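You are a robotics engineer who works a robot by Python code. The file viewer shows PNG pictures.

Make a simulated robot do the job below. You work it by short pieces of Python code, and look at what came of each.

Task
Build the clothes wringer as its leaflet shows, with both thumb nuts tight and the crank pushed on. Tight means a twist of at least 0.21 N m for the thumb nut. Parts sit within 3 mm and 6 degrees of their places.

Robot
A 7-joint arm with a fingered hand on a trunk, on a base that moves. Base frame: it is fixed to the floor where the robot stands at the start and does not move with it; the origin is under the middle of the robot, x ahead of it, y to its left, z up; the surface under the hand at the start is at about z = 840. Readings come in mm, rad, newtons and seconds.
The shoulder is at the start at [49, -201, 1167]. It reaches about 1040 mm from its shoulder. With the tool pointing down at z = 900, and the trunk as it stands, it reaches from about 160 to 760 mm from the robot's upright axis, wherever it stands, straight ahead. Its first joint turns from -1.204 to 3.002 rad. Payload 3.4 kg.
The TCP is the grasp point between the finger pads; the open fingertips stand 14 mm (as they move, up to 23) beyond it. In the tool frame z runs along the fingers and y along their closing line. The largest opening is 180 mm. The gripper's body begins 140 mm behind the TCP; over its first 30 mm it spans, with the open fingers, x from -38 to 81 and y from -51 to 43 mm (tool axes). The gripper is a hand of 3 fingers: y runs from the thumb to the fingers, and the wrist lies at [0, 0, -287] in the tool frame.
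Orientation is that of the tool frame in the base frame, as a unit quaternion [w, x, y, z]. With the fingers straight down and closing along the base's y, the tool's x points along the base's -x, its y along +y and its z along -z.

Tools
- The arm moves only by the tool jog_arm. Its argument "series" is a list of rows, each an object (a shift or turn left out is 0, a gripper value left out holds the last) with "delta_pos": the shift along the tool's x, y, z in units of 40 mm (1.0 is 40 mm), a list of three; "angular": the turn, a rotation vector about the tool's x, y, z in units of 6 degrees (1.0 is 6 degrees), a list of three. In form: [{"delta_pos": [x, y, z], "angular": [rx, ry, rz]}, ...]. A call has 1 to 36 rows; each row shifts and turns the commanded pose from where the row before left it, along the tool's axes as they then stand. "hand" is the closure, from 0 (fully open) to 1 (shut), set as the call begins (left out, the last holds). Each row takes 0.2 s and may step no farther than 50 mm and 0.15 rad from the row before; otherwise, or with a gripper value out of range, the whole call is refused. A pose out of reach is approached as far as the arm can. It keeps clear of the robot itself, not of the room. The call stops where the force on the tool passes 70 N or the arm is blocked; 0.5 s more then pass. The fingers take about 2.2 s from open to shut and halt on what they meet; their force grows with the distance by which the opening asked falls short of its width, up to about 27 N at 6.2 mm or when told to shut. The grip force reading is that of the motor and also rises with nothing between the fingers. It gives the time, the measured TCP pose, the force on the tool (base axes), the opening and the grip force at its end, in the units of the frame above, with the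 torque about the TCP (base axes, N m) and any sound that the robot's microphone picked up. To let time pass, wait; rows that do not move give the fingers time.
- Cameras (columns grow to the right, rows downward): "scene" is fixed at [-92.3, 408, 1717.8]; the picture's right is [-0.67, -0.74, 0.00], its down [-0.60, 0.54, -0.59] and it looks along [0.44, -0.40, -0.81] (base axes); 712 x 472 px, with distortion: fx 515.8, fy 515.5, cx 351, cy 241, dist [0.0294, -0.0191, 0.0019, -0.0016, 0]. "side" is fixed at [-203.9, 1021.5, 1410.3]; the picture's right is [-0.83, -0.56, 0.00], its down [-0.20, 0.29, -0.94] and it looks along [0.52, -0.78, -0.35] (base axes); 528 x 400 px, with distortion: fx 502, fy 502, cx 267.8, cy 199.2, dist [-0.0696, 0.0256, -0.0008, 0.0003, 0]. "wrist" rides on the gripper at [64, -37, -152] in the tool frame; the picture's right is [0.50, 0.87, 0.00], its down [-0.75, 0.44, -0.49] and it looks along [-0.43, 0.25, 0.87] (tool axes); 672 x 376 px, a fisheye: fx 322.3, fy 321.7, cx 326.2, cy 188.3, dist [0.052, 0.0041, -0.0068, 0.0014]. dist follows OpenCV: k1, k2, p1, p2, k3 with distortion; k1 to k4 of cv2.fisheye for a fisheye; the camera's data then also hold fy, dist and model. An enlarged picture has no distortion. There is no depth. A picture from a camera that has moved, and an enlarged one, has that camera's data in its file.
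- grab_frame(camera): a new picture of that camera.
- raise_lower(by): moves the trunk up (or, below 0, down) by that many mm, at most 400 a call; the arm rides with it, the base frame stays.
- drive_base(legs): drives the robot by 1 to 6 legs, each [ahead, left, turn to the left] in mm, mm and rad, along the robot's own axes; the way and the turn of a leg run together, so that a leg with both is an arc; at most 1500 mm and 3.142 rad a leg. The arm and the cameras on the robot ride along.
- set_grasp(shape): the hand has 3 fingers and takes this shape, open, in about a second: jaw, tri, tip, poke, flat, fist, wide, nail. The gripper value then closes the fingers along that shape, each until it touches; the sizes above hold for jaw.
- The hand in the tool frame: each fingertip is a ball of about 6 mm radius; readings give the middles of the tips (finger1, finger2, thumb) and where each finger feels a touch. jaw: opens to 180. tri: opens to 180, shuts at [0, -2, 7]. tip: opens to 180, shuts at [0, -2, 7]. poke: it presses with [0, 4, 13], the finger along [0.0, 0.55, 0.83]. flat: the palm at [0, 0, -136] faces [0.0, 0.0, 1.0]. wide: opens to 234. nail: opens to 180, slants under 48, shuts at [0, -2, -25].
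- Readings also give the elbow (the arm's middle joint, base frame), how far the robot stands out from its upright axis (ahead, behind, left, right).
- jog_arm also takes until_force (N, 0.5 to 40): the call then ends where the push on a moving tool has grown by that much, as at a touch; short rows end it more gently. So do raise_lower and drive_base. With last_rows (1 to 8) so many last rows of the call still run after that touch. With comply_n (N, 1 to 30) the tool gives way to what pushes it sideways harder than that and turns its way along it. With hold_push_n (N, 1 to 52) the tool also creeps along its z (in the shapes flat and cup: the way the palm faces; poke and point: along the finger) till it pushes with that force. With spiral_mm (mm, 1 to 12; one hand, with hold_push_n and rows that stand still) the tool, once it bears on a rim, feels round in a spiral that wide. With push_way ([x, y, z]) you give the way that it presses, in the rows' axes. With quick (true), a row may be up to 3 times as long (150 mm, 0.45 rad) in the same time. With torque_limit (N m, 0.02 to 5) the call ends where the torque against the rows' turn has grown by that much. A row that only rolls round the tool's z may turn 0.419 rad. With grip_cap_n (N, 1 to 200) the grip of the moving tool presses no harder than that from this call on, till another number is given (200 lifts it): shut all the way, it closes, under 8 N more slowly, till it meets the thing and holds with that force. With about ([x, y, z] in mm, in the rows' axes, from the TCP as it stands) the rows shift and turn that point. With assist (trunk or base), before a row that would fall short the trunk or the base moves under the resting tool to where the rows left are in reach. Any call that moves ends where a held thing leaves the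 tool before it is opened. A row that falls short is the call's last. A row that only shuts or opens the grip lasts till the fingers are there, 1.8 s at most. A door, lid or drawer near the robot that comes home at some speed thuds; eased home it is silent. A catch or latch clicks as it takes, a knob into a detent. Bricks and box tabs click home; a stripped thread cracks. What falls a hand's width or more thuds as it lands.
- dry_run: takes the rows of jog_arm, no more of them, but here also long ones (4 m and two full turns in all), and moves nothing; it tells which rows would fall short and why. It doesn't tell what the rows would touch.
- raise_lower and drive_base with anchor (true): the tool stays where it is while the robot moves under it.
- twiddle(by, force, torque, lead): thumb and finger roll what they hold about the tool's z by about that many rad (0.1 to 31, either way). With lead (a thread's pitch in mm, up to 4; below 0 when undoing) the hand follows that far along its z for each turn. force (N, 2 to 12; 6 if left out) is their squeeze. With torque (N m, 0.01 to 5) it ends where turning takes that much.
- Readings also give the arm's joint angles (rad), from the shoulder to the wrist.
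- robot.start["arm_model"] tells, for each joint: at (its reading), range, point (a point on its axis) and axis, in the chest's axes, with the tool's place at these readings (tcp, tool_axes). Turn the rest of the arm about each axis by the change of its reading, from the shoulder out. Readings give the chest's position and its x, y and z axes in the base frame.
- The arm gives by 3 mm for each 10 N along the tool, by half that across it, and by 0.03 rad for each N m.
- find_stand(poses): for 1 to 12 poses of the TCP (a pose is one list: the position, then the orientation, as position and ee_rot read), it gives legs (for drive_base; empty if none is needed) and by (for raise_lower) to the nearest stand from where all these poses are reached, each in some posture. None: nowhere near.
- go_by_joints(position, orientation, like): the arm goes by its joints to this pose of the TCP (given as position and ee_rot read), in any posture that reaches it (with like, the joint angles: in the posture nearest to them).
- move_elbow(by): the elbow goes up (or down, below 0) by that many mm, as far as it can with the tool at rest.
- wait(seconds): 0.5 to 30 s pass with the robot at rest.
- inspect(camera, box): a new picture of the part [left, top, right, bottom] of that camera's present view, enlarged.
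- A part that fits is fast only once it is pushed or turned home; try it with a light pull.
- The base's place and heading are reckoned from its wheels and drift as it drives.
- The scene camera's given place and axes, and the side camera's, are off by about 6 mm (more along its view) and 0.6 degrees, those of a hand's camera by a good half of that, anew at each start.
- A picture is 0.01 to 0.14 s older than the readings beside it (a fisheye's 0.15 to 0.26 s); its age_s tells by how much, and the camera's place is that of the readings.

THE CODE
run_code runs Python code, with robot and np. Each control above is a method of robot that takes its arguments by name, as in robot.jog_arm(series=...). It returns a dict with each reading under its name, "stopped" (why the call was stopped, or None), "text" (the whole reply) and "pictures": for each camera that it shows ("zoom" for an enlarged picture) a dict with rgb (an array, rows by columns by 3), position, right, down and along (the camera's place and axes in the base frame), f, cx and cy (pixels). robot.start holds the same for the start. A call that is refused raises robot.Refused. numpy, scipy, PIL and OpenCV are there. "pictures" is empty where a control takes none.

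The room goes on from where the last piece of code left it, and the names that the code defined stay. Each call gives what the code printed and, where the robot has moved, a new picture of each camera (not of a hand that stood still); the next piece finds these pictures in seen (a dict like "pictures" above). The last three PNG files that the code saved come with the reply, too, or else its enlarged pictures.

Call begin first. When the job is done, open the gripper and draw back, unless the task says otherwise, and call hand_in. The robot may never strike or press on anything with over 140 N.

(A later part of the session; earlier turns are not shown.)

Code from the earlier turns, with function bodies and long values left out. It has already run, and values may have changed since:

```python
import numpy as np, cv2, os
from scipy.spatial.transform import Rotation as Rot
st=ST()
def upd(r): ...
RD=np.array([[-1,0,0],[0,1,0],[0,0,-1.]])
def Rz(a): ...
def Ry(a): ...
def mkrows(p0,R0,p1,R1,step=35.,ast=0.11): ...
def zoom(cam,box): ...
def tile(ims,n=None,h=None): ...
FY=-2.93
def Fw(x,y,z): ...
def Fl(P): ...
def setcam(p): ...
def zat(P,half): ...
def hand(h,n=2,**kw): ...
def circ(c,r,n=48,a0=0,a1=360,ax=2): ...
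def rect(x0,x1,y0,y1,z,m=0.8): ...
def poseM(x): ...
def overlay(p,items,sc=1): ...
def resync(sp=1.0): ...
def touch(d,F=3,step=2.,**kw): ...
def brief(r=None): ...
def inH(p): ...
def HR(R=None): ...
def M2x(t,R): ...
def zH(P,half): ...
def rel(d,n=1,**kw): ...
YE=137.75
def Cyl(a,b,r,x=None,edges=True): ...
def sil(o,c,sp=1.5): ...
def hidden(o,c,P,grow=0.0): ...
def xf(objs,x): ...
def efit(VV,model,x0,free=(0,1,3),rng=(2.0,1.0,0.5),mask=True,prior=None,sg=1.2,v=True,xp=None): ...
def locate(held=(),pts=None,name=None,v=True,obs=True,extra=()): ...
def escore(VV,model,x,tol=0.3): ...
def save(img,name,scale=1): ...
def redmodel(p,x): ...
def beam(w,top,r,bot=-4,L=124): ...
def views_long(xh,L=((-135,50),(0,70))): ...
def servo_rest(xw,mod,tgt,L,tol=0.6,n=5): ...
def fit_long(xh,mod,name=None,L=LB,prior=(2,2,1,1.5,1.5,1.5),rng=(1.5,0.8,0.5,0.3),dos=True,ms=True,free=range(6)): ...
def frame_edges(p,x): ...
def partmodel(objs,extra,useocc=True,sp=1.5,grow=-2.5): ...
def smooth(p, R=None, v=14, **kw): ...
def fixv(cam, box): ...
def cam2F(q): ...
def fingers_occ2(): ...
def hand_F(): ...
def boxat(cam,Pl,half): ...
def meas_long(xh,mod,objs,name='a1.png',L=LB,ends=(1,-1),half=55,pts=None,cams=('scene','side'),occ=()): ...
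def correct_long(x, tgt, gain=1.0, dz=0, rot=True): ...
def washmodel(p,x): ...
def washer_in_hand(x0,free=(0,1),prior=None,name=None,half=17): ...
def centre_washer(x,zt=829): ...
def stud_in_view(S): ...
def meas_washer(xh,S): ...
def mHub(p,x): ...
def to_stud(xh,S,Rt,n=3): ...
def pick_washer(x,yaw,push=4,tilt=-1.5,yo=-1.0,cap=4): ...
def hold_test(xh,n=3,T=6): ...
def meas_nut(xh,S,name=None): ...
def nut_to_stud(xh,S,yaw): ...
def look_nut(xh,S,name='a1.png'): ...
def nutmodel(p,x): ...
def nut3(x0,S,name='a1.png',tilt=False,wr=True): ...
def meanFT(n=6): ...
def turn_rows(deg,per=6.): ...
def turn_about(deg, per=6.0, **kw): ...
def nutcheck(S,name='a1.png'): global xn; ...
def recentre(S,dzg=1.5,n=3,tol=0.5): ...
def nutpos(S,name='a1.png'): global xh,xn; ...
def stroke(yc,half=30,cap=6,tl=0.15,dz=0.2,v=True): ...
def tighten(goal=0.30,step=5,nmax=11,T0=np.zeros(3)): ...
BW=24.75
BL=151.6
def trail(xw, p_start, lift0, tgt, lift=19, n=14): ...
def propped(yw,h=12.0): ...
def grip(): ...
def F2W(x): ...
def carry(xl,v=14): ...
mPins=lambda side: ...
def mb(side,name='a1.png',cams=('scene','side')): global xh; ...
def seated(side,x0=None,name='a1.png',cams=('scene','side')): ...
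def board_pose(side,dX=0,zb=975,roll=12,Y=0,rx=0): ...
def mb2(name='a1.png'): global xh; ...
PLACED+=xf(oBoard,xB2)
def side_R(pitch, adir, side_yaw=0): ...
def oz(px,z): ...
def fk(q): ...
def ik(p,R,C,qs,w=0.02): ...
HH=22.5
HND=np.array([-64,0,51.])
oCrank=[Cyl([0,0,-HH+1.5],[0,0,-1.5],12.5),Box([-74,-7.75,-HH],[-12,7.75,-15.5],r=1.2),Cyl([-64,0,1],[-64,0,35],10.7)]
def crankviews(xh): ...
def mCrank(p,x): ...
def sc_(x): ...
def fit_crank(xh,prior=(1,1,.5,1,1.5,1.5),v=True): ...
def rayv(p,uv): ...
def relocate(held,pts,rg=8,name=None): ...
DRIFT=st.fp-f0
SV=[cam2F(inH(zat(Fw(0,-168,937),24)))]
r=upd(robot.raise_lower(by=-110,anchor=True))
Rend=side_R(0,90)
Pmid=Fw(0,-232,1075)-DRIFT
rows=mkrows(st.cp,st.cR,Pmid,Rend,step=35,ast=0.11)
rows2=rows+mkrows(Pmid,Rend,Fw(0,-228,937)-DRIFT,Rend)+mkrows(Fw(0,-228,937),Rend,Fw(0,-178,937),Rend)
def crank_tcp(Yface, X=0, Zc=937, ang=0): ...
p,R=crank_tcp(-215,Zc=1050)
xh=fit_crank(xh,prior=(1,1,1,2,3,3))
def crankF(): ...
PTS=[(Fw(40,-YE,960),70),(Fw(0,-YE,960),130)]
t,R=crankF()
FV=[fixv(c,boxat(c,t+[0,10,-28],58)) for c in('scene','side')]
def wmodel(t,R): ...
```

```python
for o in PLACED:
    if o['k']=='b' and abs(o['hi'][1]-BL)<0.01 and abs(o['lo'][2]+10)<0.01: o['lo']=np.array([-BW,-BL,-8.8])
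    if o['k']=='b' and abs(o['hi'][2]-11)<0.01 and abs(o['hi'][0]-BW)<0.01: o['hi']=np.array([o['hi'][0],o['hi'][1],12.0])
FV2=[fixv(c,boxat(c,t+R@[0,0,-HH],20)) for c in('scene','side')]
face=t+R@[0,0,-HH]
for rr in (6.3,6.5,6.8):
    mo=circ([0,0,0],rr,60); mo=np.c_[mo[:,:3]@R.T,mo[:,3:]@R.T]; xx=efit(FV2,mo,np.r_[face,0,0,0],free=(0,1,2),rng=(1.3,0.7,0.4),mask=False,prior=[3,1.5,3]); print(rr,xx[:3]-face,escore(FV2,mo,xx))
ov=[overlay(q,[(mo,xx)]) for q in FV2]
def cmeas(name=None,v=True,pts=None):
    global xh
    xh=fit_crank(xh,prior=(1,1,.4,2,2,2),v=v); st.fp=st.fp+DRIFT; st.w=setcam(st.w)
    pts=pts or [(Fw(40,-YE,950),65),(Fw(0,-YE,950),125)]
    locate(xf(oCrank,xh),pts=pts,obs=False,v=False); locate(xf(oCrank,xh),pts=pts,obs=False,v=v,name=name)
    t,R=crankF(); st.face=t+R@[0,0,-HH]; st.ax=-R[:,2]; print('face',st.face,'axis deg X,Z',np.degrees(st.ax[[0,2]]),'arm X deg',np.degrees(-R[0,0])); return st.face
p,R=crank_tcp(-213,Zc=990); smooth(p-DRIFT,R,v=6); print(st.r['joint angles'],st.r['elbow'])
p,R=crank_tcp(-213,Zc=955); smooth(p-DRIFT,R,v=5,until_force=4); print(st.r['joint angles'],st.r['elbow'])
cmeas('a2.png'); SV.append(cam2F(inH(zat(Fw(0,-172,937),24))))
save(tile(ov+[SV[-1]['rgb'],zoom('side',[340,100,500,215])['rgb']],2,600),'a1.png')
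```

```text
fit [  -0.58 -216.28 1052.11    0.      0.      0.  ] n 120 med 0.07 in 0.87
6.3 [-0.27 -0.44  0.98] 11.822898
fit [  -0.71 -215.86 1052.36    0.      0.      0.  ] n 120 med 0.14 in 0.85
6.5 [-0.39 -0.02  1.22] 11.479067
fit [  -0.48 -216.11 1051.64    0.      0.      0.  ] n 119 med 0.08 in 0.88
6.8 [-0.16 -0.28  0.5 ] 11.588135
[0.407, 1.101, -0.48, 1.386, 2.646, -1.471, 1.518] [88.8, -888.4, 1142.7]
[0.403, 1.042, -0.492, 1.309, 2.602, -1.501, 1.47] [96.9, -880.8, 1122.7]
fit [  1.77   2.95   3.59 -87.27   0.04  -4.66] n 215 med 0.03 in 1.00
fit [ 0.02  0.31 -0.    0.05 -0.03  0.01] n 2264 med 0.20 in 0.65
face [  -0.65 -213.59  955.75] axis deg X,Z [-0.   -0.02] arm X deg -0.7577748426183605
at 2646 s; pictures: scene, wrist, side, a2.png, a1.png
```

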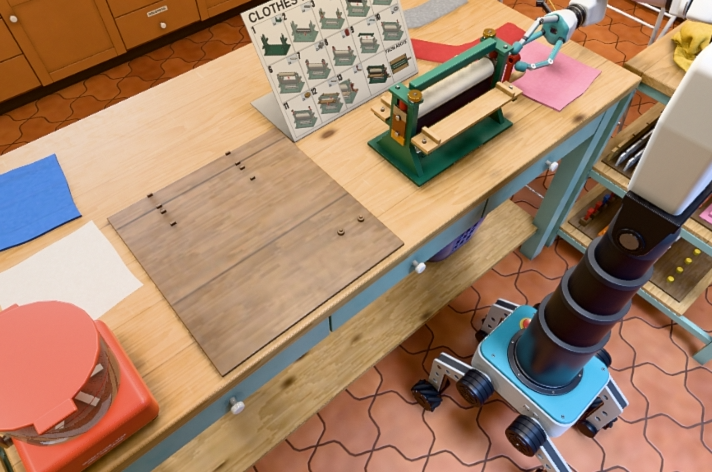

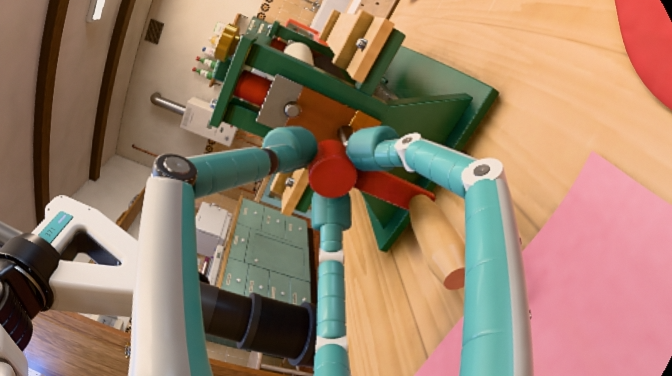

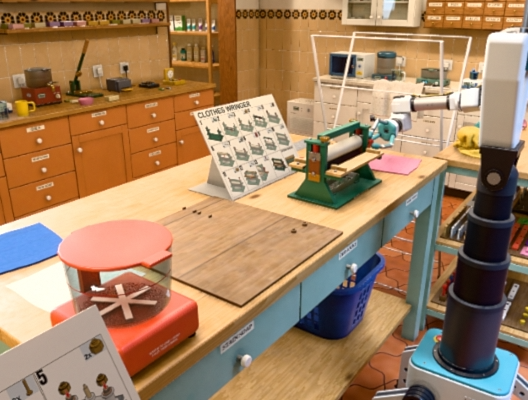

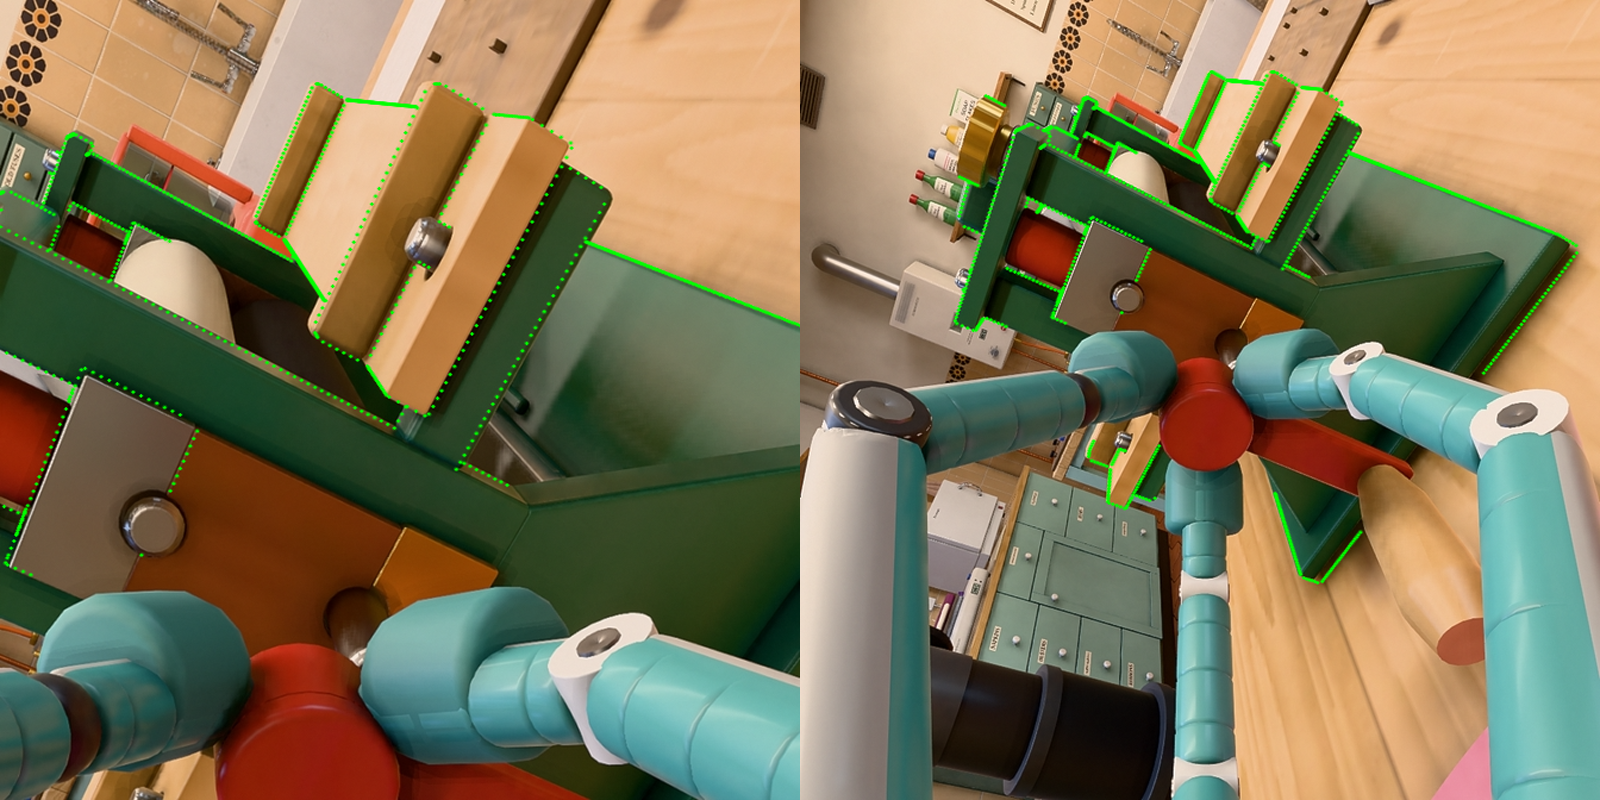

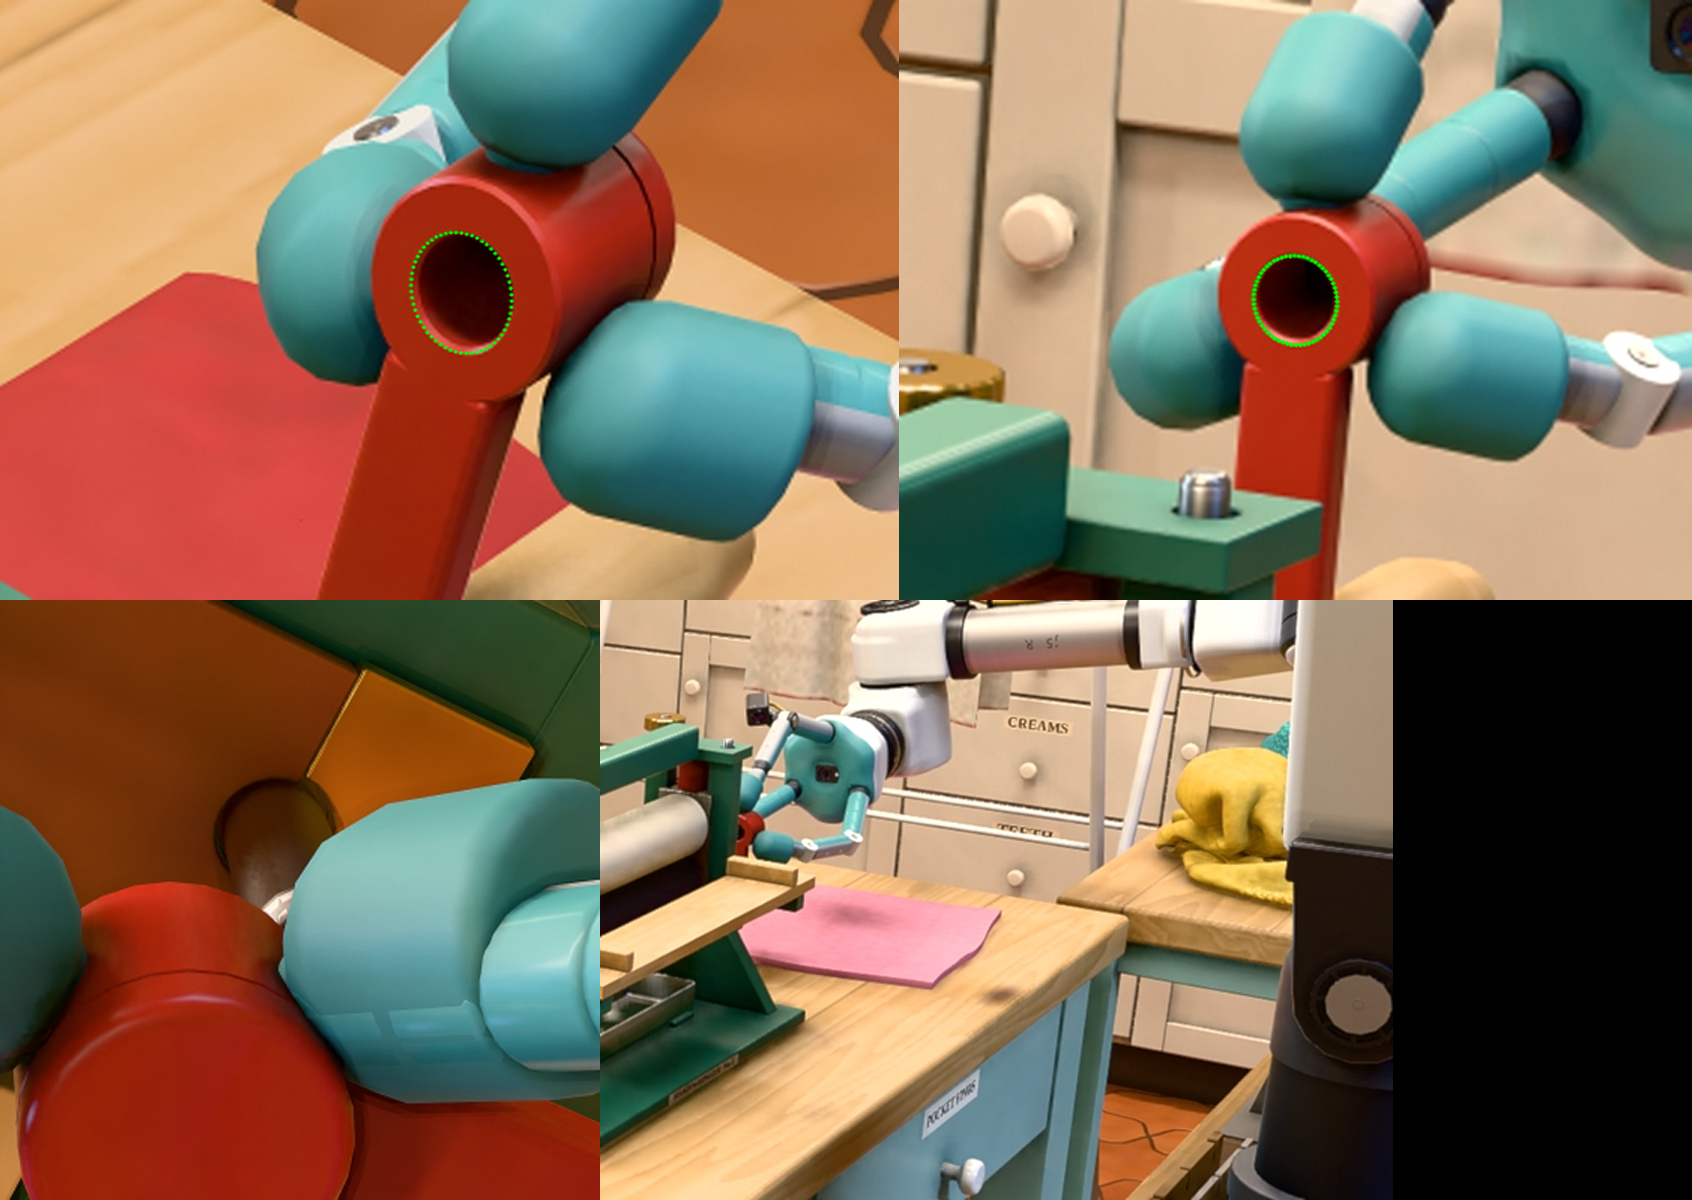

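```python
p,R=crank_tcp(-208,X=-17,Zc=933); smooth(p-DRIFT,R,v=4,until_force=4); print(st.r['joint angles'],st.r['elbow'])
cmeas(); q=cam2F(inH(zat(Fw(0,-172,937),18))); SV=SV[:1]+[q]
for s in SV: s.setdefault('occ',[])
q['occ']=xf(fingers_occ2(),hand_F())+xf([Cyl([0,0,-HH],[0,0,0],13.5)],M2x(*crankF()))
def mShaft(p,x):
    c=p['position']-x[:3]; L=[sil(Cyl([0,1.6,0],[0,28,0],5.9),c,0.6),circ([0,0,0],4.5,40,ax=1)]
    a=np.degrees(np.arctan2(c[2],c[0])); L.append(circ([0,1.4,0],5.9,24,a-80,a+80,ax=1))
    mo=np.vstack(L); h=np.zeros(len(mo),bool)
    for o in p['occ']: h|=hidden(dict(o,r=o['r']-1) if o['k']=='c' else o,p['position'],mo[:,:3]+x[:3],0)
    return mo[~h]
xs=efit(SV,mShaft,np.array([0,-181.5,937,0,0,0.]),free=(0,1,2),rng=(1.5,0.8,0.4),mask=False); SH=xs[:3].copy()
save(tile([overlay(s,[(mShaft,xs)]) for s in SV],2,750),'a1.png')
```

```text
[0.349, 1.042, -0.492, 1.33, 2.602, -1.478, 1.421] [84.7, -880.0, 1116.9]
fit [  1.69   3.11   3.69 -86.85   0.14  -4.73] n 214 med 0.03 in 1.00
fit [ 0.05  0.1  -0.01  0.05 -0.02  0.02] n 1988 med 0.16 in 0.66
face [ -17.23 -206.97  933.28] axis deg X,Z [-0.17  0.16] arm X deg 0.11415036872988645
fit [  -0.38 -181.26  936.24    0.      0.      0.  ] n 388 med 0.07 in 0.88
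at 2650 s; pictures: scene, wrist, side, a1.png
```

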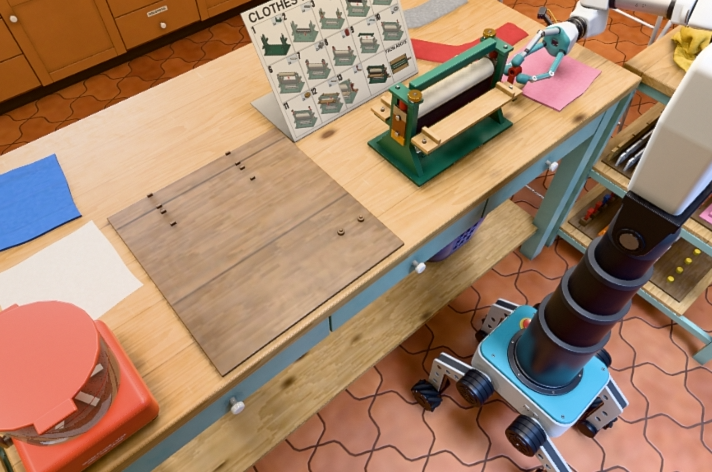

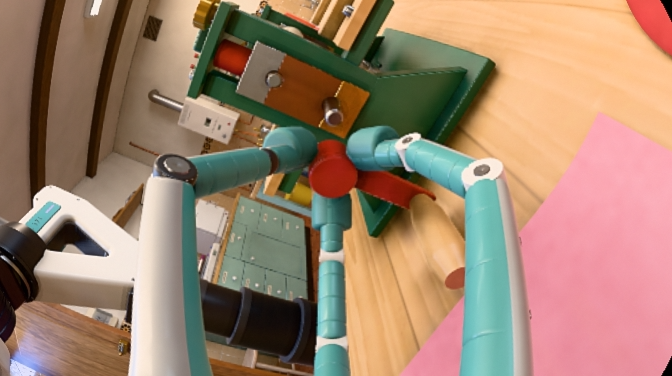

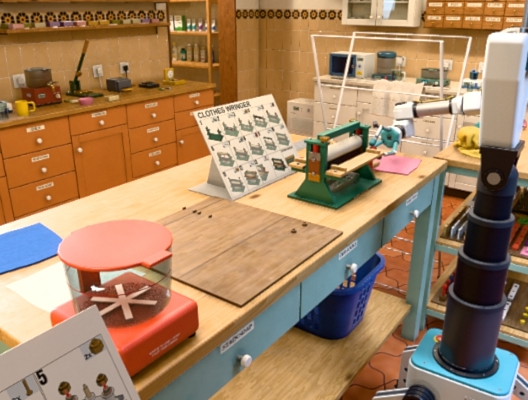

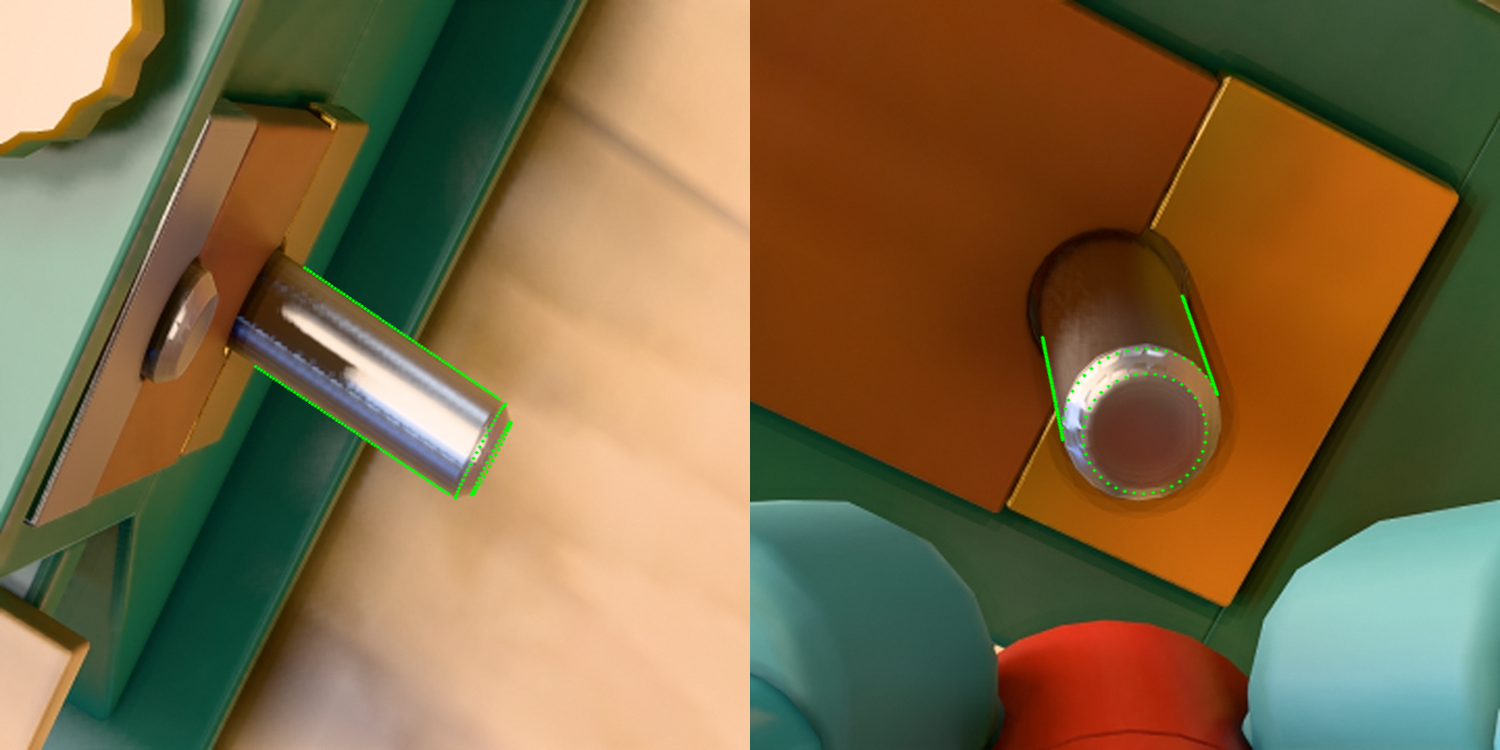

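```python
hand(1,4,grip_cap_n=22); grip()
def calign(Yf,gain=0.8,rot=True):
    # relative move that brings the measured face/axis onto the shaft's line
    t,R=crankF(); ax=-R[:,2]; rv=np.cross(ax,[0,1,0])*(gain if rot and np.degrees(np.linalg.norm(np.cross(ax,[0,1,0])))>0.5 else 0); dR=Rot.from_rotvec(rv).as_matrix()
    P=Fl(st.fp); e=np.array([SH[0],Yf,SH[2]])-st.face; e[[0,2]]*=gain; Pn=st.face+e+dR@(P-st.face)
    smooth(st.cp+Rz(FY)@(Pn-P),Rz(FY)@dR@Rz(-FY)@st.cR,v=3,until_force=4)
cmeas(v=False); calign(-195,1.0)
for it in range(6):
    cmeas(v=False); e=st.face-SH
    if max(abs(e[0]),abs(e[2]))<0.45 and e[1]>-5: break
    calign(-184.5)
print('err',e,xh); brief()
save(tile([zH([0,0,-20],30)['rgb'],fixv('scene',boxat('scene',[0,-195,937],45))['rgb'],fixv('side',boxat('side',[0,-195,937],45))['rgb']],3,600),'a1.png')
```

```text
2650.9 22.7 22.0 [[12.7, 8.7, 5.7], [-14.0, 11.0, 5.9], [0.7, -12.9, 6.0]] [[8.6, 8.1, 5.7], [-12.7, 8.8, 5.7], [-1.1, -9.3, 5.8]] [-0.09, -0.2, -1.34]
face [ -17.33 -207.26  933.18] axis deg X,Z [-0.27  0.98] arm X deg 1.8852265772254009
face [  -0.83 -195.69  936.2 ] axis deg X,Z [-0.17 -0.33] arm X deg 1.0983550495493581
face [  -0.98 -184.87  936.78] axis deg X,Z [-0.17 -0.83] arm X deg 1.0958543939925305
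face [   0.09 -185.28  935.45] axis deg X,Z [ 0.36 -0.68] arm X deg 1.3324676821315582
face [   0.   -184.29  936.73] axis deg X,Z [-0.17  0.27] arm X deg 1.2166590230029373
face [  -0.09 -184.33  936.73] axis deg X,Z [-0.29  0.48] arm X deg 0.577217416531609
face [  -0.5  -183.81  935.87] axis deg X,Z [ 0.06 -0.33] arm X deg 0.8088929890597094
err [-0.12 -2.55 -0.37] [  1.6    3.44   3.92 -86.3    0.4   -4.58]
t 2664.8 pos [451.0, -601.9, 939.1] cp [ 451.72 -602.22  939.38] yaw 147.2 z [0.063, 0.994, -0.086] F [0.16, -0.42, -1.6] T [-0.01, -0.01, -0.02] w 22.7 g 22.3 stop  {'touch': [[8.8, 8.8, 5.9], [-12.4, 9.3, 5.7], [-1.4, -10.3, 5.4]]}
at 2665 s; pictures: scene, wrist, side, a1.png
```

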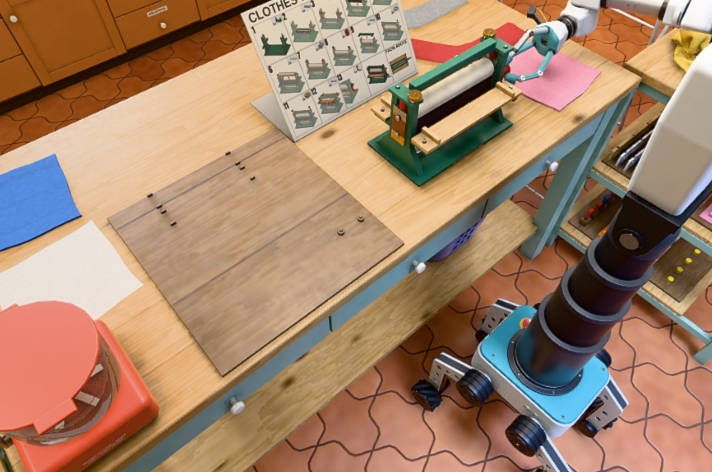

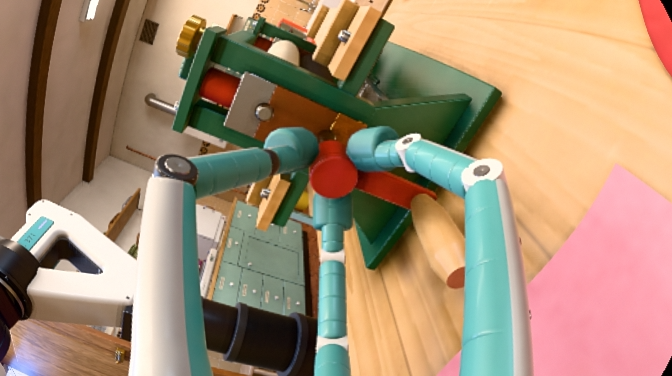

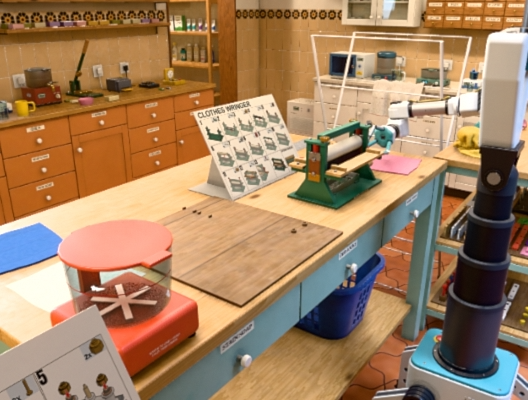

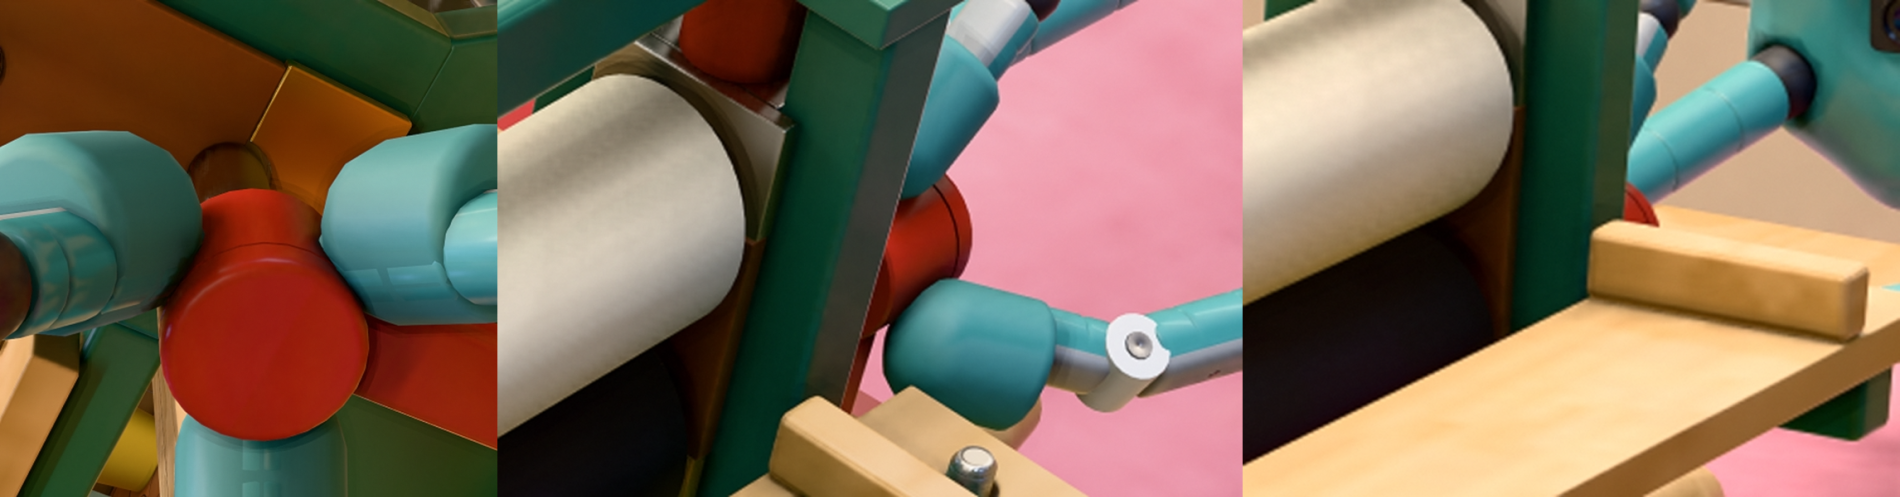

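```python
UY=Rz(FY)@[0,1,0]
def FF(n=2):
    F,T=meanFT(n); return Rz(-FY)@(F-st.load),Rz(-FY)@T
r=touch(UY*20,4,0.8); print(r['stopped'],[r[k] for k in r if 'sound' in k or 'heard' in k]); print(FF()); grip()
cmeas(v=False); print('depth',st.face[1]-SH[1],xh)
save(tile([zH([0,0,-20],30)['rgb'],fixv('scene',boxat('scene',[0,-195,937],45))['rgb']],2,600),'a1.png')
```

```text
None []
(array([-0.35, -0.76, -0.88]), array([ 0.01, -0.02, -0.01]))
2671.4 21.7 21.8 [[12.2, 10.2, 6.3], [-14.3, 11.2, 5.4], [0.2, -13.2, 5.8]] [[9.7, 10.3, 6.3], [-11.4, 8.7, 6.7], [-0.4, -10.1, 6.5]] [-0.16, -0.78, -2.03]
face [  -0.17 -164.35  936.2 ] axis deg X,Z [ 0.04 -0.53] arm X deg 1.2930758056679945
depth 16.909845558686925 [  1.62   3.58   3.91 -85.8    0.36  -4.36]
at 2672 s; pictures: scene, wrist, side, a1.png
```

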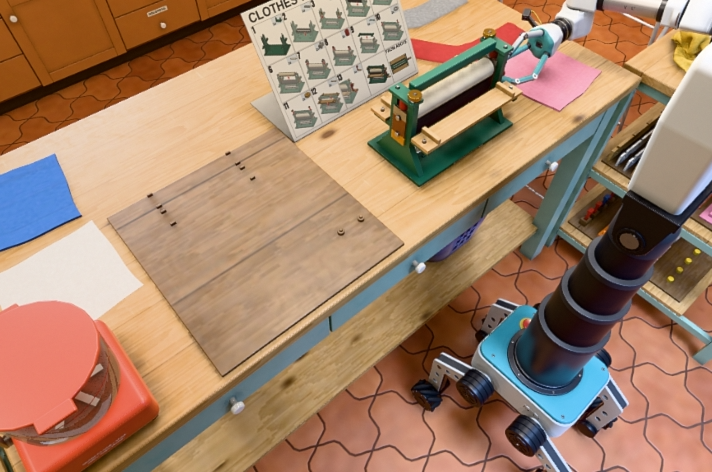

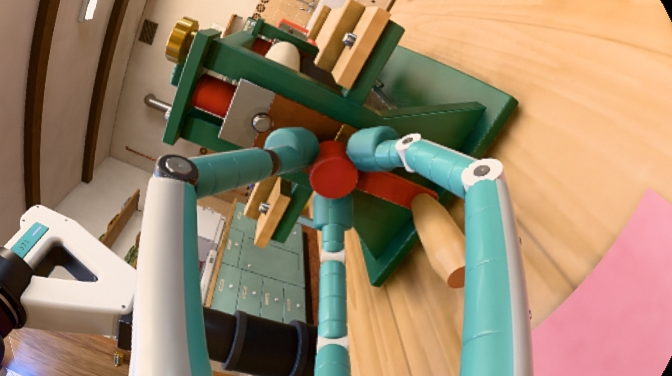

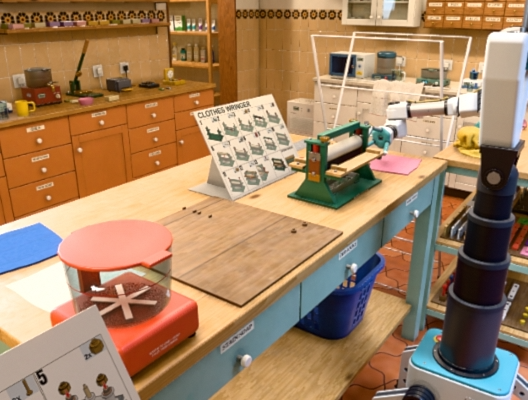

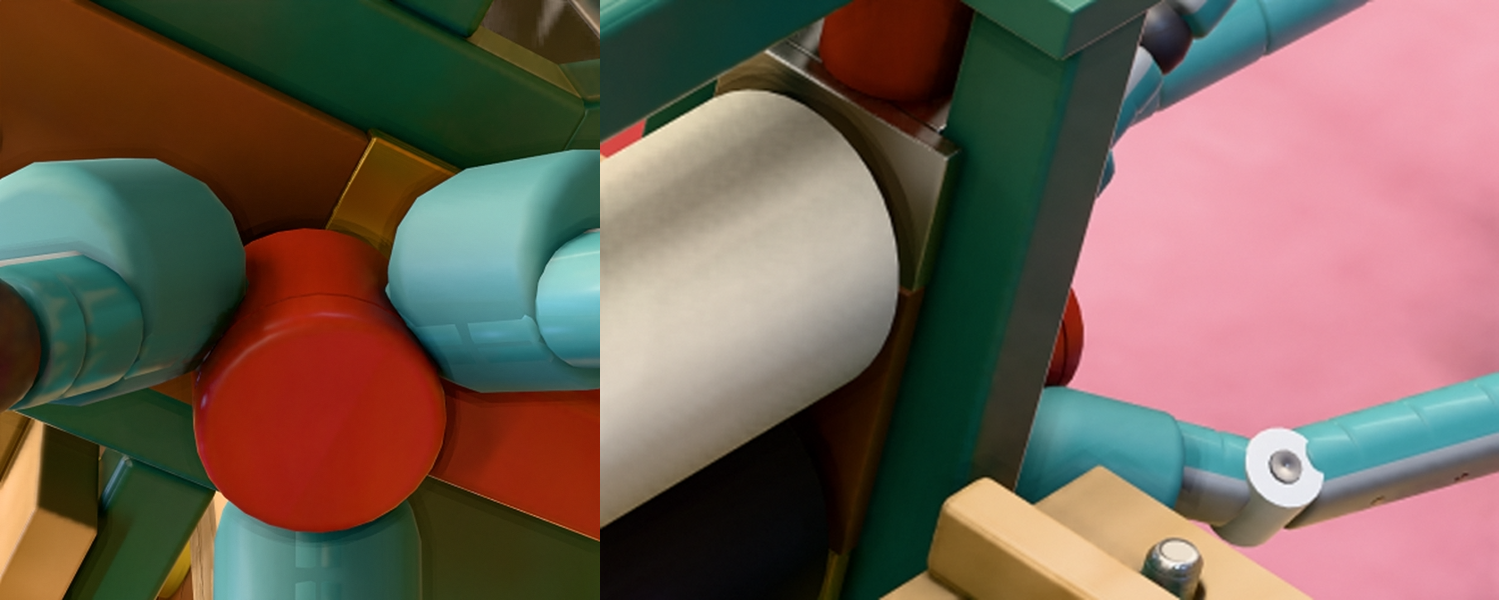

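```python
def leftview(): return fixv('side',boxat('side',[0,150,940],30))
L0=leftview(); LOG=[]
def pushstep(d=1.0):
    r=rel(UY*d,2); snd=[r[k] for k in r if 'sound' in k or 'heard' in k]; txt=[l for l in r['text'].split('\n') if any(w in l for w in('sound','click','heard','micro'))]
    F,T=FF(2); txt+=[l for l in st.r['text'].split('\n') if any(w in l for w in('sound','click','heard','micro'))]
    print('Y',np.round(Fl(st.p+DRIFT),1).tolist(),'F',F,'T',T,snd,txt,r['stopped']); LOG.append(F); return F
for i in range(9):
    F=pushstep()
    if F[1]<-12 or np.abs(F[[0,2]]).max()>7: break
grip(); cmeas(v=False); print('depth',st.face[1]-SH[1],xh)
save(tile([L0['rgb'],leftview()['rgb'],zH([0,0,-20],30)['rgb']],3,600),'a1.png')
```

```text
Y [1.8, -181.4, 939.9] F [-1.12 -0.96 -1.6 ] T [-0.01 -0.01 -0.  ] [] [] None
Y [1.4, -179.6, 939.9] F [ 0.17 -0.06 -0.26] T [-0.   -0.01  0.  ] [] [] None
Y [1.6, -179.3, 940.1] F [-0.37 -1.49 -0.64] T [ 0.   -0.02  0.02] [] [] None
Y [1.5, -179.0, 939.8] F [-0.04 -3.04  0.1 ] T [ 0.01  0.   -0.  ] [] [] None
Y [1.6, -179.1, 939.4] F [-0.99 -5.35  0.45] T [ 0.01 -0.    0.03] ['snap'] ['heard: snap'] None
Y [2.8, -179.0, 939.2] F [-1.   -6.61 -0.6 ] T [-0.02  0.    0.02] [] [] None
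Y [3.0, -178.8, 939.1] F [-1.12 -7.39  1.07] T [0.02 0.01 0.02] [] [] None
Y [2.7, -179.8, 939.3] F [ -0.91 -10.13   1.53] T [-0.01  0.01  0.03] [] [] None
Y [2.6, -179.7, 939.5] F [  0.14 -10.72   0.1 ] T [-0.01  0.01 -0.  ] [] [] None
2690.1 22.5 21.8 [[12.2, 10.2, 6.3], [-13.7, 10.1, 5.7], [0.2, -13.2, 5.8]] [[8.8, 9.3, 5.6], [-12.3, 9.3, 6.6], [-1.0, -9.9, 6.0]] [-0.26, -10.68, -1.26]
face [  -0.07 -162.04  935.7 ] axis deg X,Z [-0.04 -0.4 ] arm X deg 1.2734307838708234
depth 19.217471500664658 [  1.72   3.83   4.63 -85.77   0.54  -4.65]
at 2691 s; pictures: scene, wrist, side, a1.png
```

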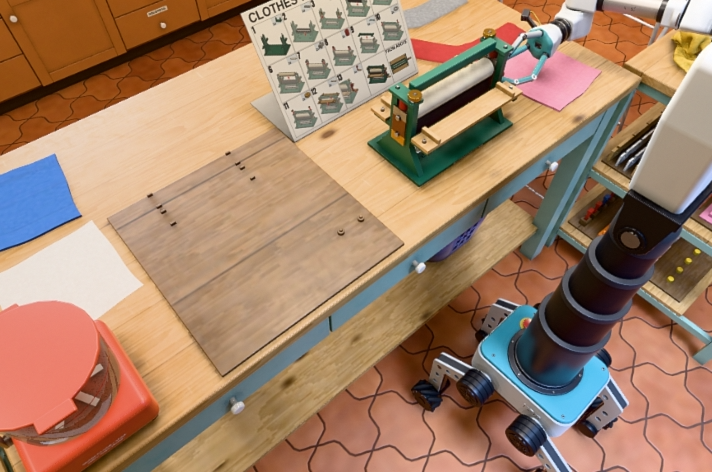

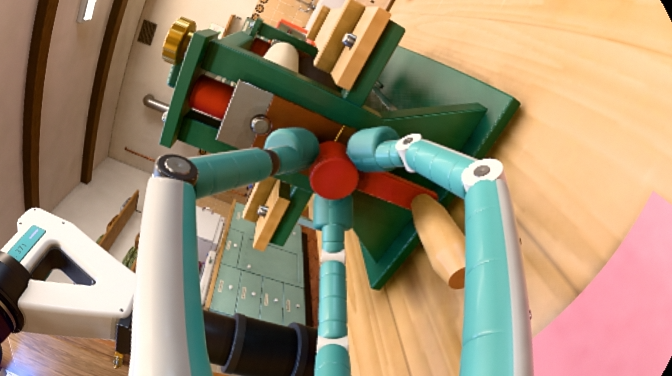

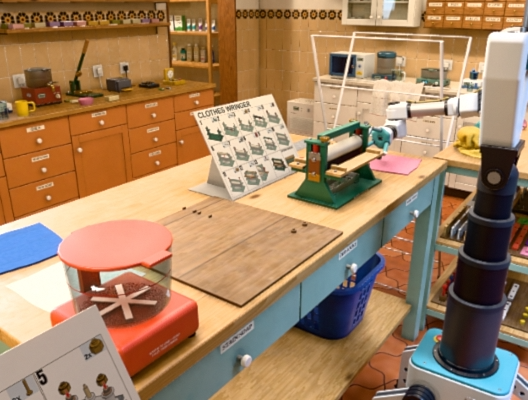

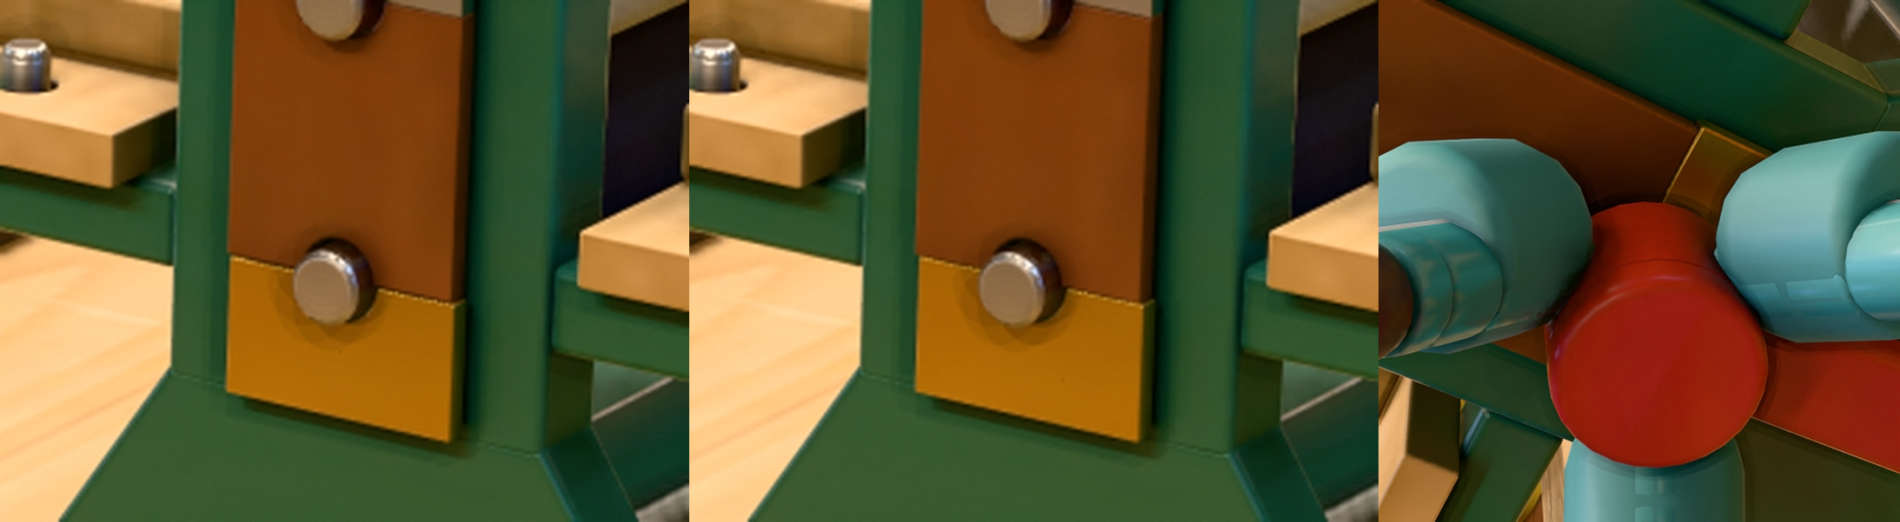

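```python
print(FF(3), Fl(st.p+DRIFT), Fl(st.cp+DRIFT))
for i in range(4):
    rel(-UY*1,2)
    print(i, np.round(FF(3),2), np.round(Fl(st.p+DRIFT),1), np.round(Fl(st.cp+DRIFT),1))
```

```text
(array([ -0.2 , -10.58,   0.12]), array([-0.02,  0.03,  0.04])) [   2.53 -179.73  939.47] [   2.41 -173.39  939.05]
0 [[ -1.   -10.23   1.18]
 [ -0.02   0.01   0.02]] [   2.6 -179.7  939.3] [   2.4 -174.4  939.1]
1 [[-1.18 -7.9  -0.53]
 [-0.02 -0.01  0.04]] [   2.7 -179.9  939.5] [   2.4 -175.4  939.1]
2 [[ 0.34 -6.04 -0.93]
 [ 0.01  0.01  0.02]] [   2.5 -180.   939.6] [   2.4 -176.4  939.1]
3 [[-0.85 -5.16 -1.11]
 [-0.    0.01  0.02]] [   2.7 -180.1  939.5] [   2.4 -177.4  939.1]
at 2702 s; pictures: scene, wrist, side
```

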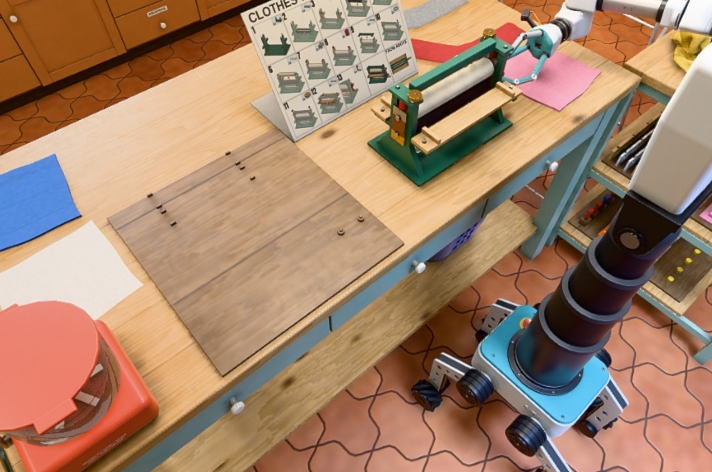

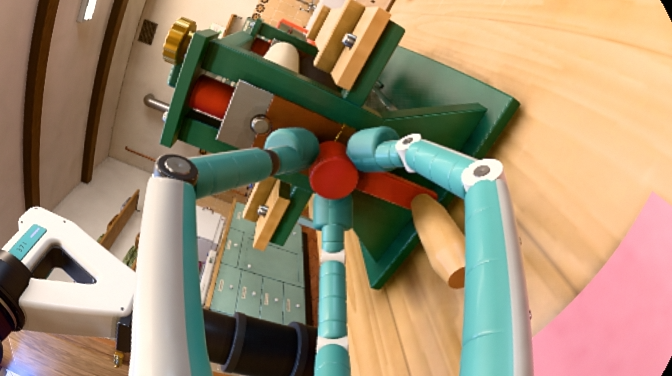

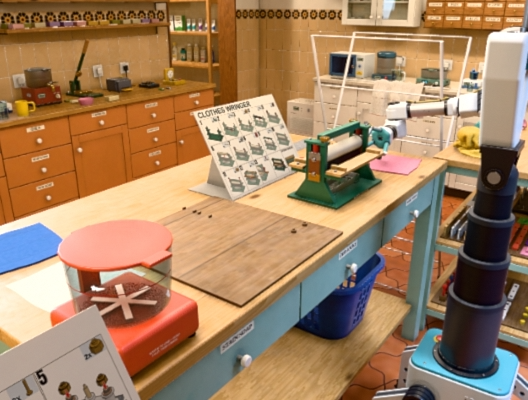

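```python
for i in range(7):
    rel(-UY*1,2)
    F,T=FF(3)
    print(i, np.round(F,2), np.round(Fl(st.p+DRIFT),1), np.round(Fl(st.cp+DRIFT),1), st.r.get('sound'))
    if F[1]>2.5: break
print(st.r['text'])
```

```text
0 [ 0.06 -3.57 -1.38] [   2.6 -180.2  939.6] [   2.4 -178.4  939.1] None
1 [ 0.92 -1.29 -1.5 ] [   2.6 -179.1  939.3] [   2.4 -179.4  939.1] None
2 [ 0.81 -0.74 -1.74] [   2.5 -179.2  939.3] [   2.4 -180.4  939.1] None
3 [ 0.34  2.41 -1.85] [   2.3 -179.5  939.4] [   2.4 -181.4  939.1] None
4 [-0.56  3.07 -1.8 ] [   2.7 -181.2  938.5] [   2.4 -182.4  939.1] None
clock: 2714.9
position: [453.1, -581.1, 938.8]
ee_rot: [-0.676, 0.736, -0.04, 0.003]
contact_force: [-0.1, 3.5, -2.2]
mean force: [-0.07, 3.19, -3.2]
wrist_torque: [0.03, -0.02, 0.02]
width: 21.9
finger_force: 22.6
shape: tip
fingertips: [[12.2, 10.2, 6.3], [-14.0, 10.9, 5.8], [0.2, -13.2, 5.8]]
touch: [[9.7, 9.0, 5.7], [-12.4, 9.3, 5.7], [-0.4, -10.6, 6.7]]
joint angles: [0.379, 0.998, -0.52, 1.396, 2.567, -1.382, 1.464]
elbow: [94.2, -867.0, 1107.9]
trunk travel left (down, up): [-410.0, 132.0]
robot x, y, heading: [-29.6, -351.8, -0.007]
stands out: [563.0, 260.0, 257.0, 600.0]
chest position: [-25.5, -359.4, 1304.4]
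chest axes: [[0.9999, -0.0044, -0.0141], [0.0044, 1.0, 0.005], [0.0141, -0.0051, 0.9999]]
at 2715 s; pictures: scene, wrist, side
```

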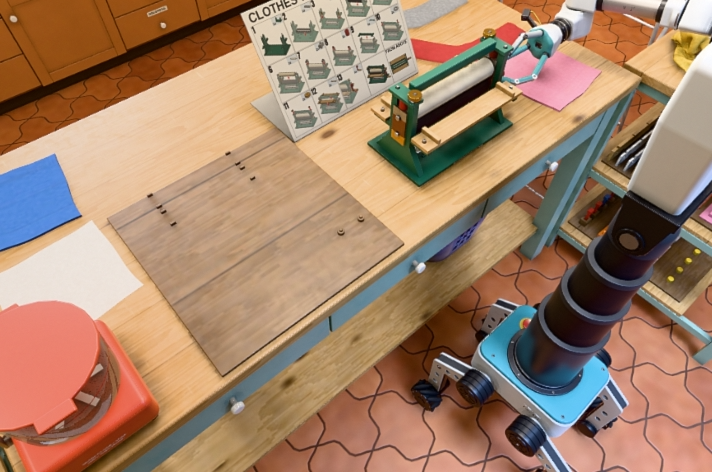

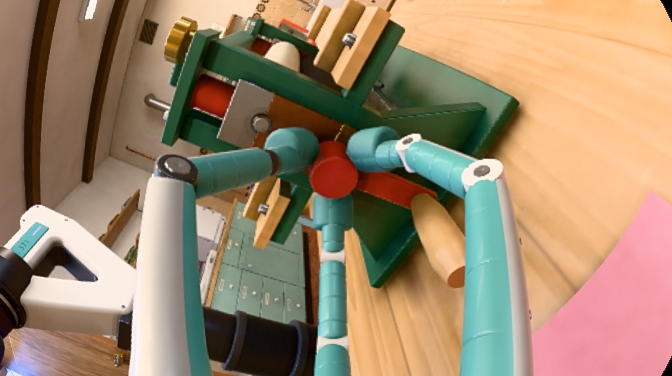

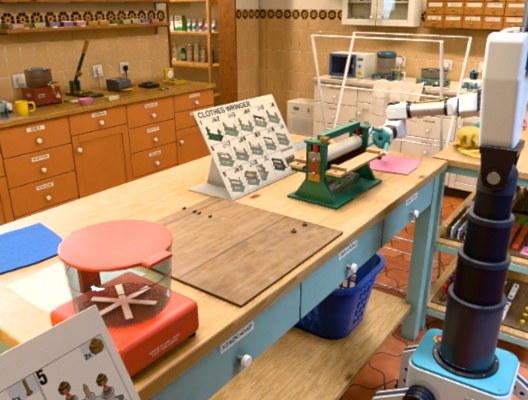

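```python
rel(np.array([0,0,-0.4]),2)
for i in range(10):
    r=rel(UY*1,2); s1=[l for l in r['text'].split('\n') if 'sound' in l or 'heard' in l]
    F,T=FF(3); s2=[l for l in st.r['text'].split('\n') if 'sound' in l or 'heard' in l]
    print(i, np.round(F,2), np.round(Fl(st.p+DRIFT),1), np.round(Fl(st.cp+DRIFT),1), s1,s2)
    if F[1]<-9.5: break
zat
```

```text
0 [ 0.49  0.28 -1.42] [   2.6 -181.1  938.5] [   2.4 -181.4  938.7] [] []
1 [ 0.6   0.07 -1.52] [   2.6 -181.1  938.4] [   2.4 -180.4  938.7] [] []
2 [-0.71 -2.22  1.08] [   2.7 -180.9  938. ] [   2.4 -179.4  938.7] [] []
3 [-0.85 -4.68  0.54] [   2.9 -180.5  939. ] [   2.4 -178.4  938.7] [] []
4 [-0.78 -4.85  1.87] [   3.1 -180.3  938.9] [   2.4 -177.4  938.7] [] []
5 [-0.63 -7.4   2.6 ] [   3.4 -179.1  939.2] [   2.4 -176.4  938.7] [] []
6 [-1.13 -7.69  1.05] [   3.5 -179.   939.5] [   2.4 -175.4  938.7] [] []
7 [ 0.05 -8.65  2.53] [   3.3 -178.9  939.3] [   2.4 -174.4  938.7] [] []
8 [ -0.65 -10.04   2.69] [   3.4 -178.7  939.2] [   2.4 -173.4  938.7] [] []
at 2739 s; pictures: scene, wrist, side
```

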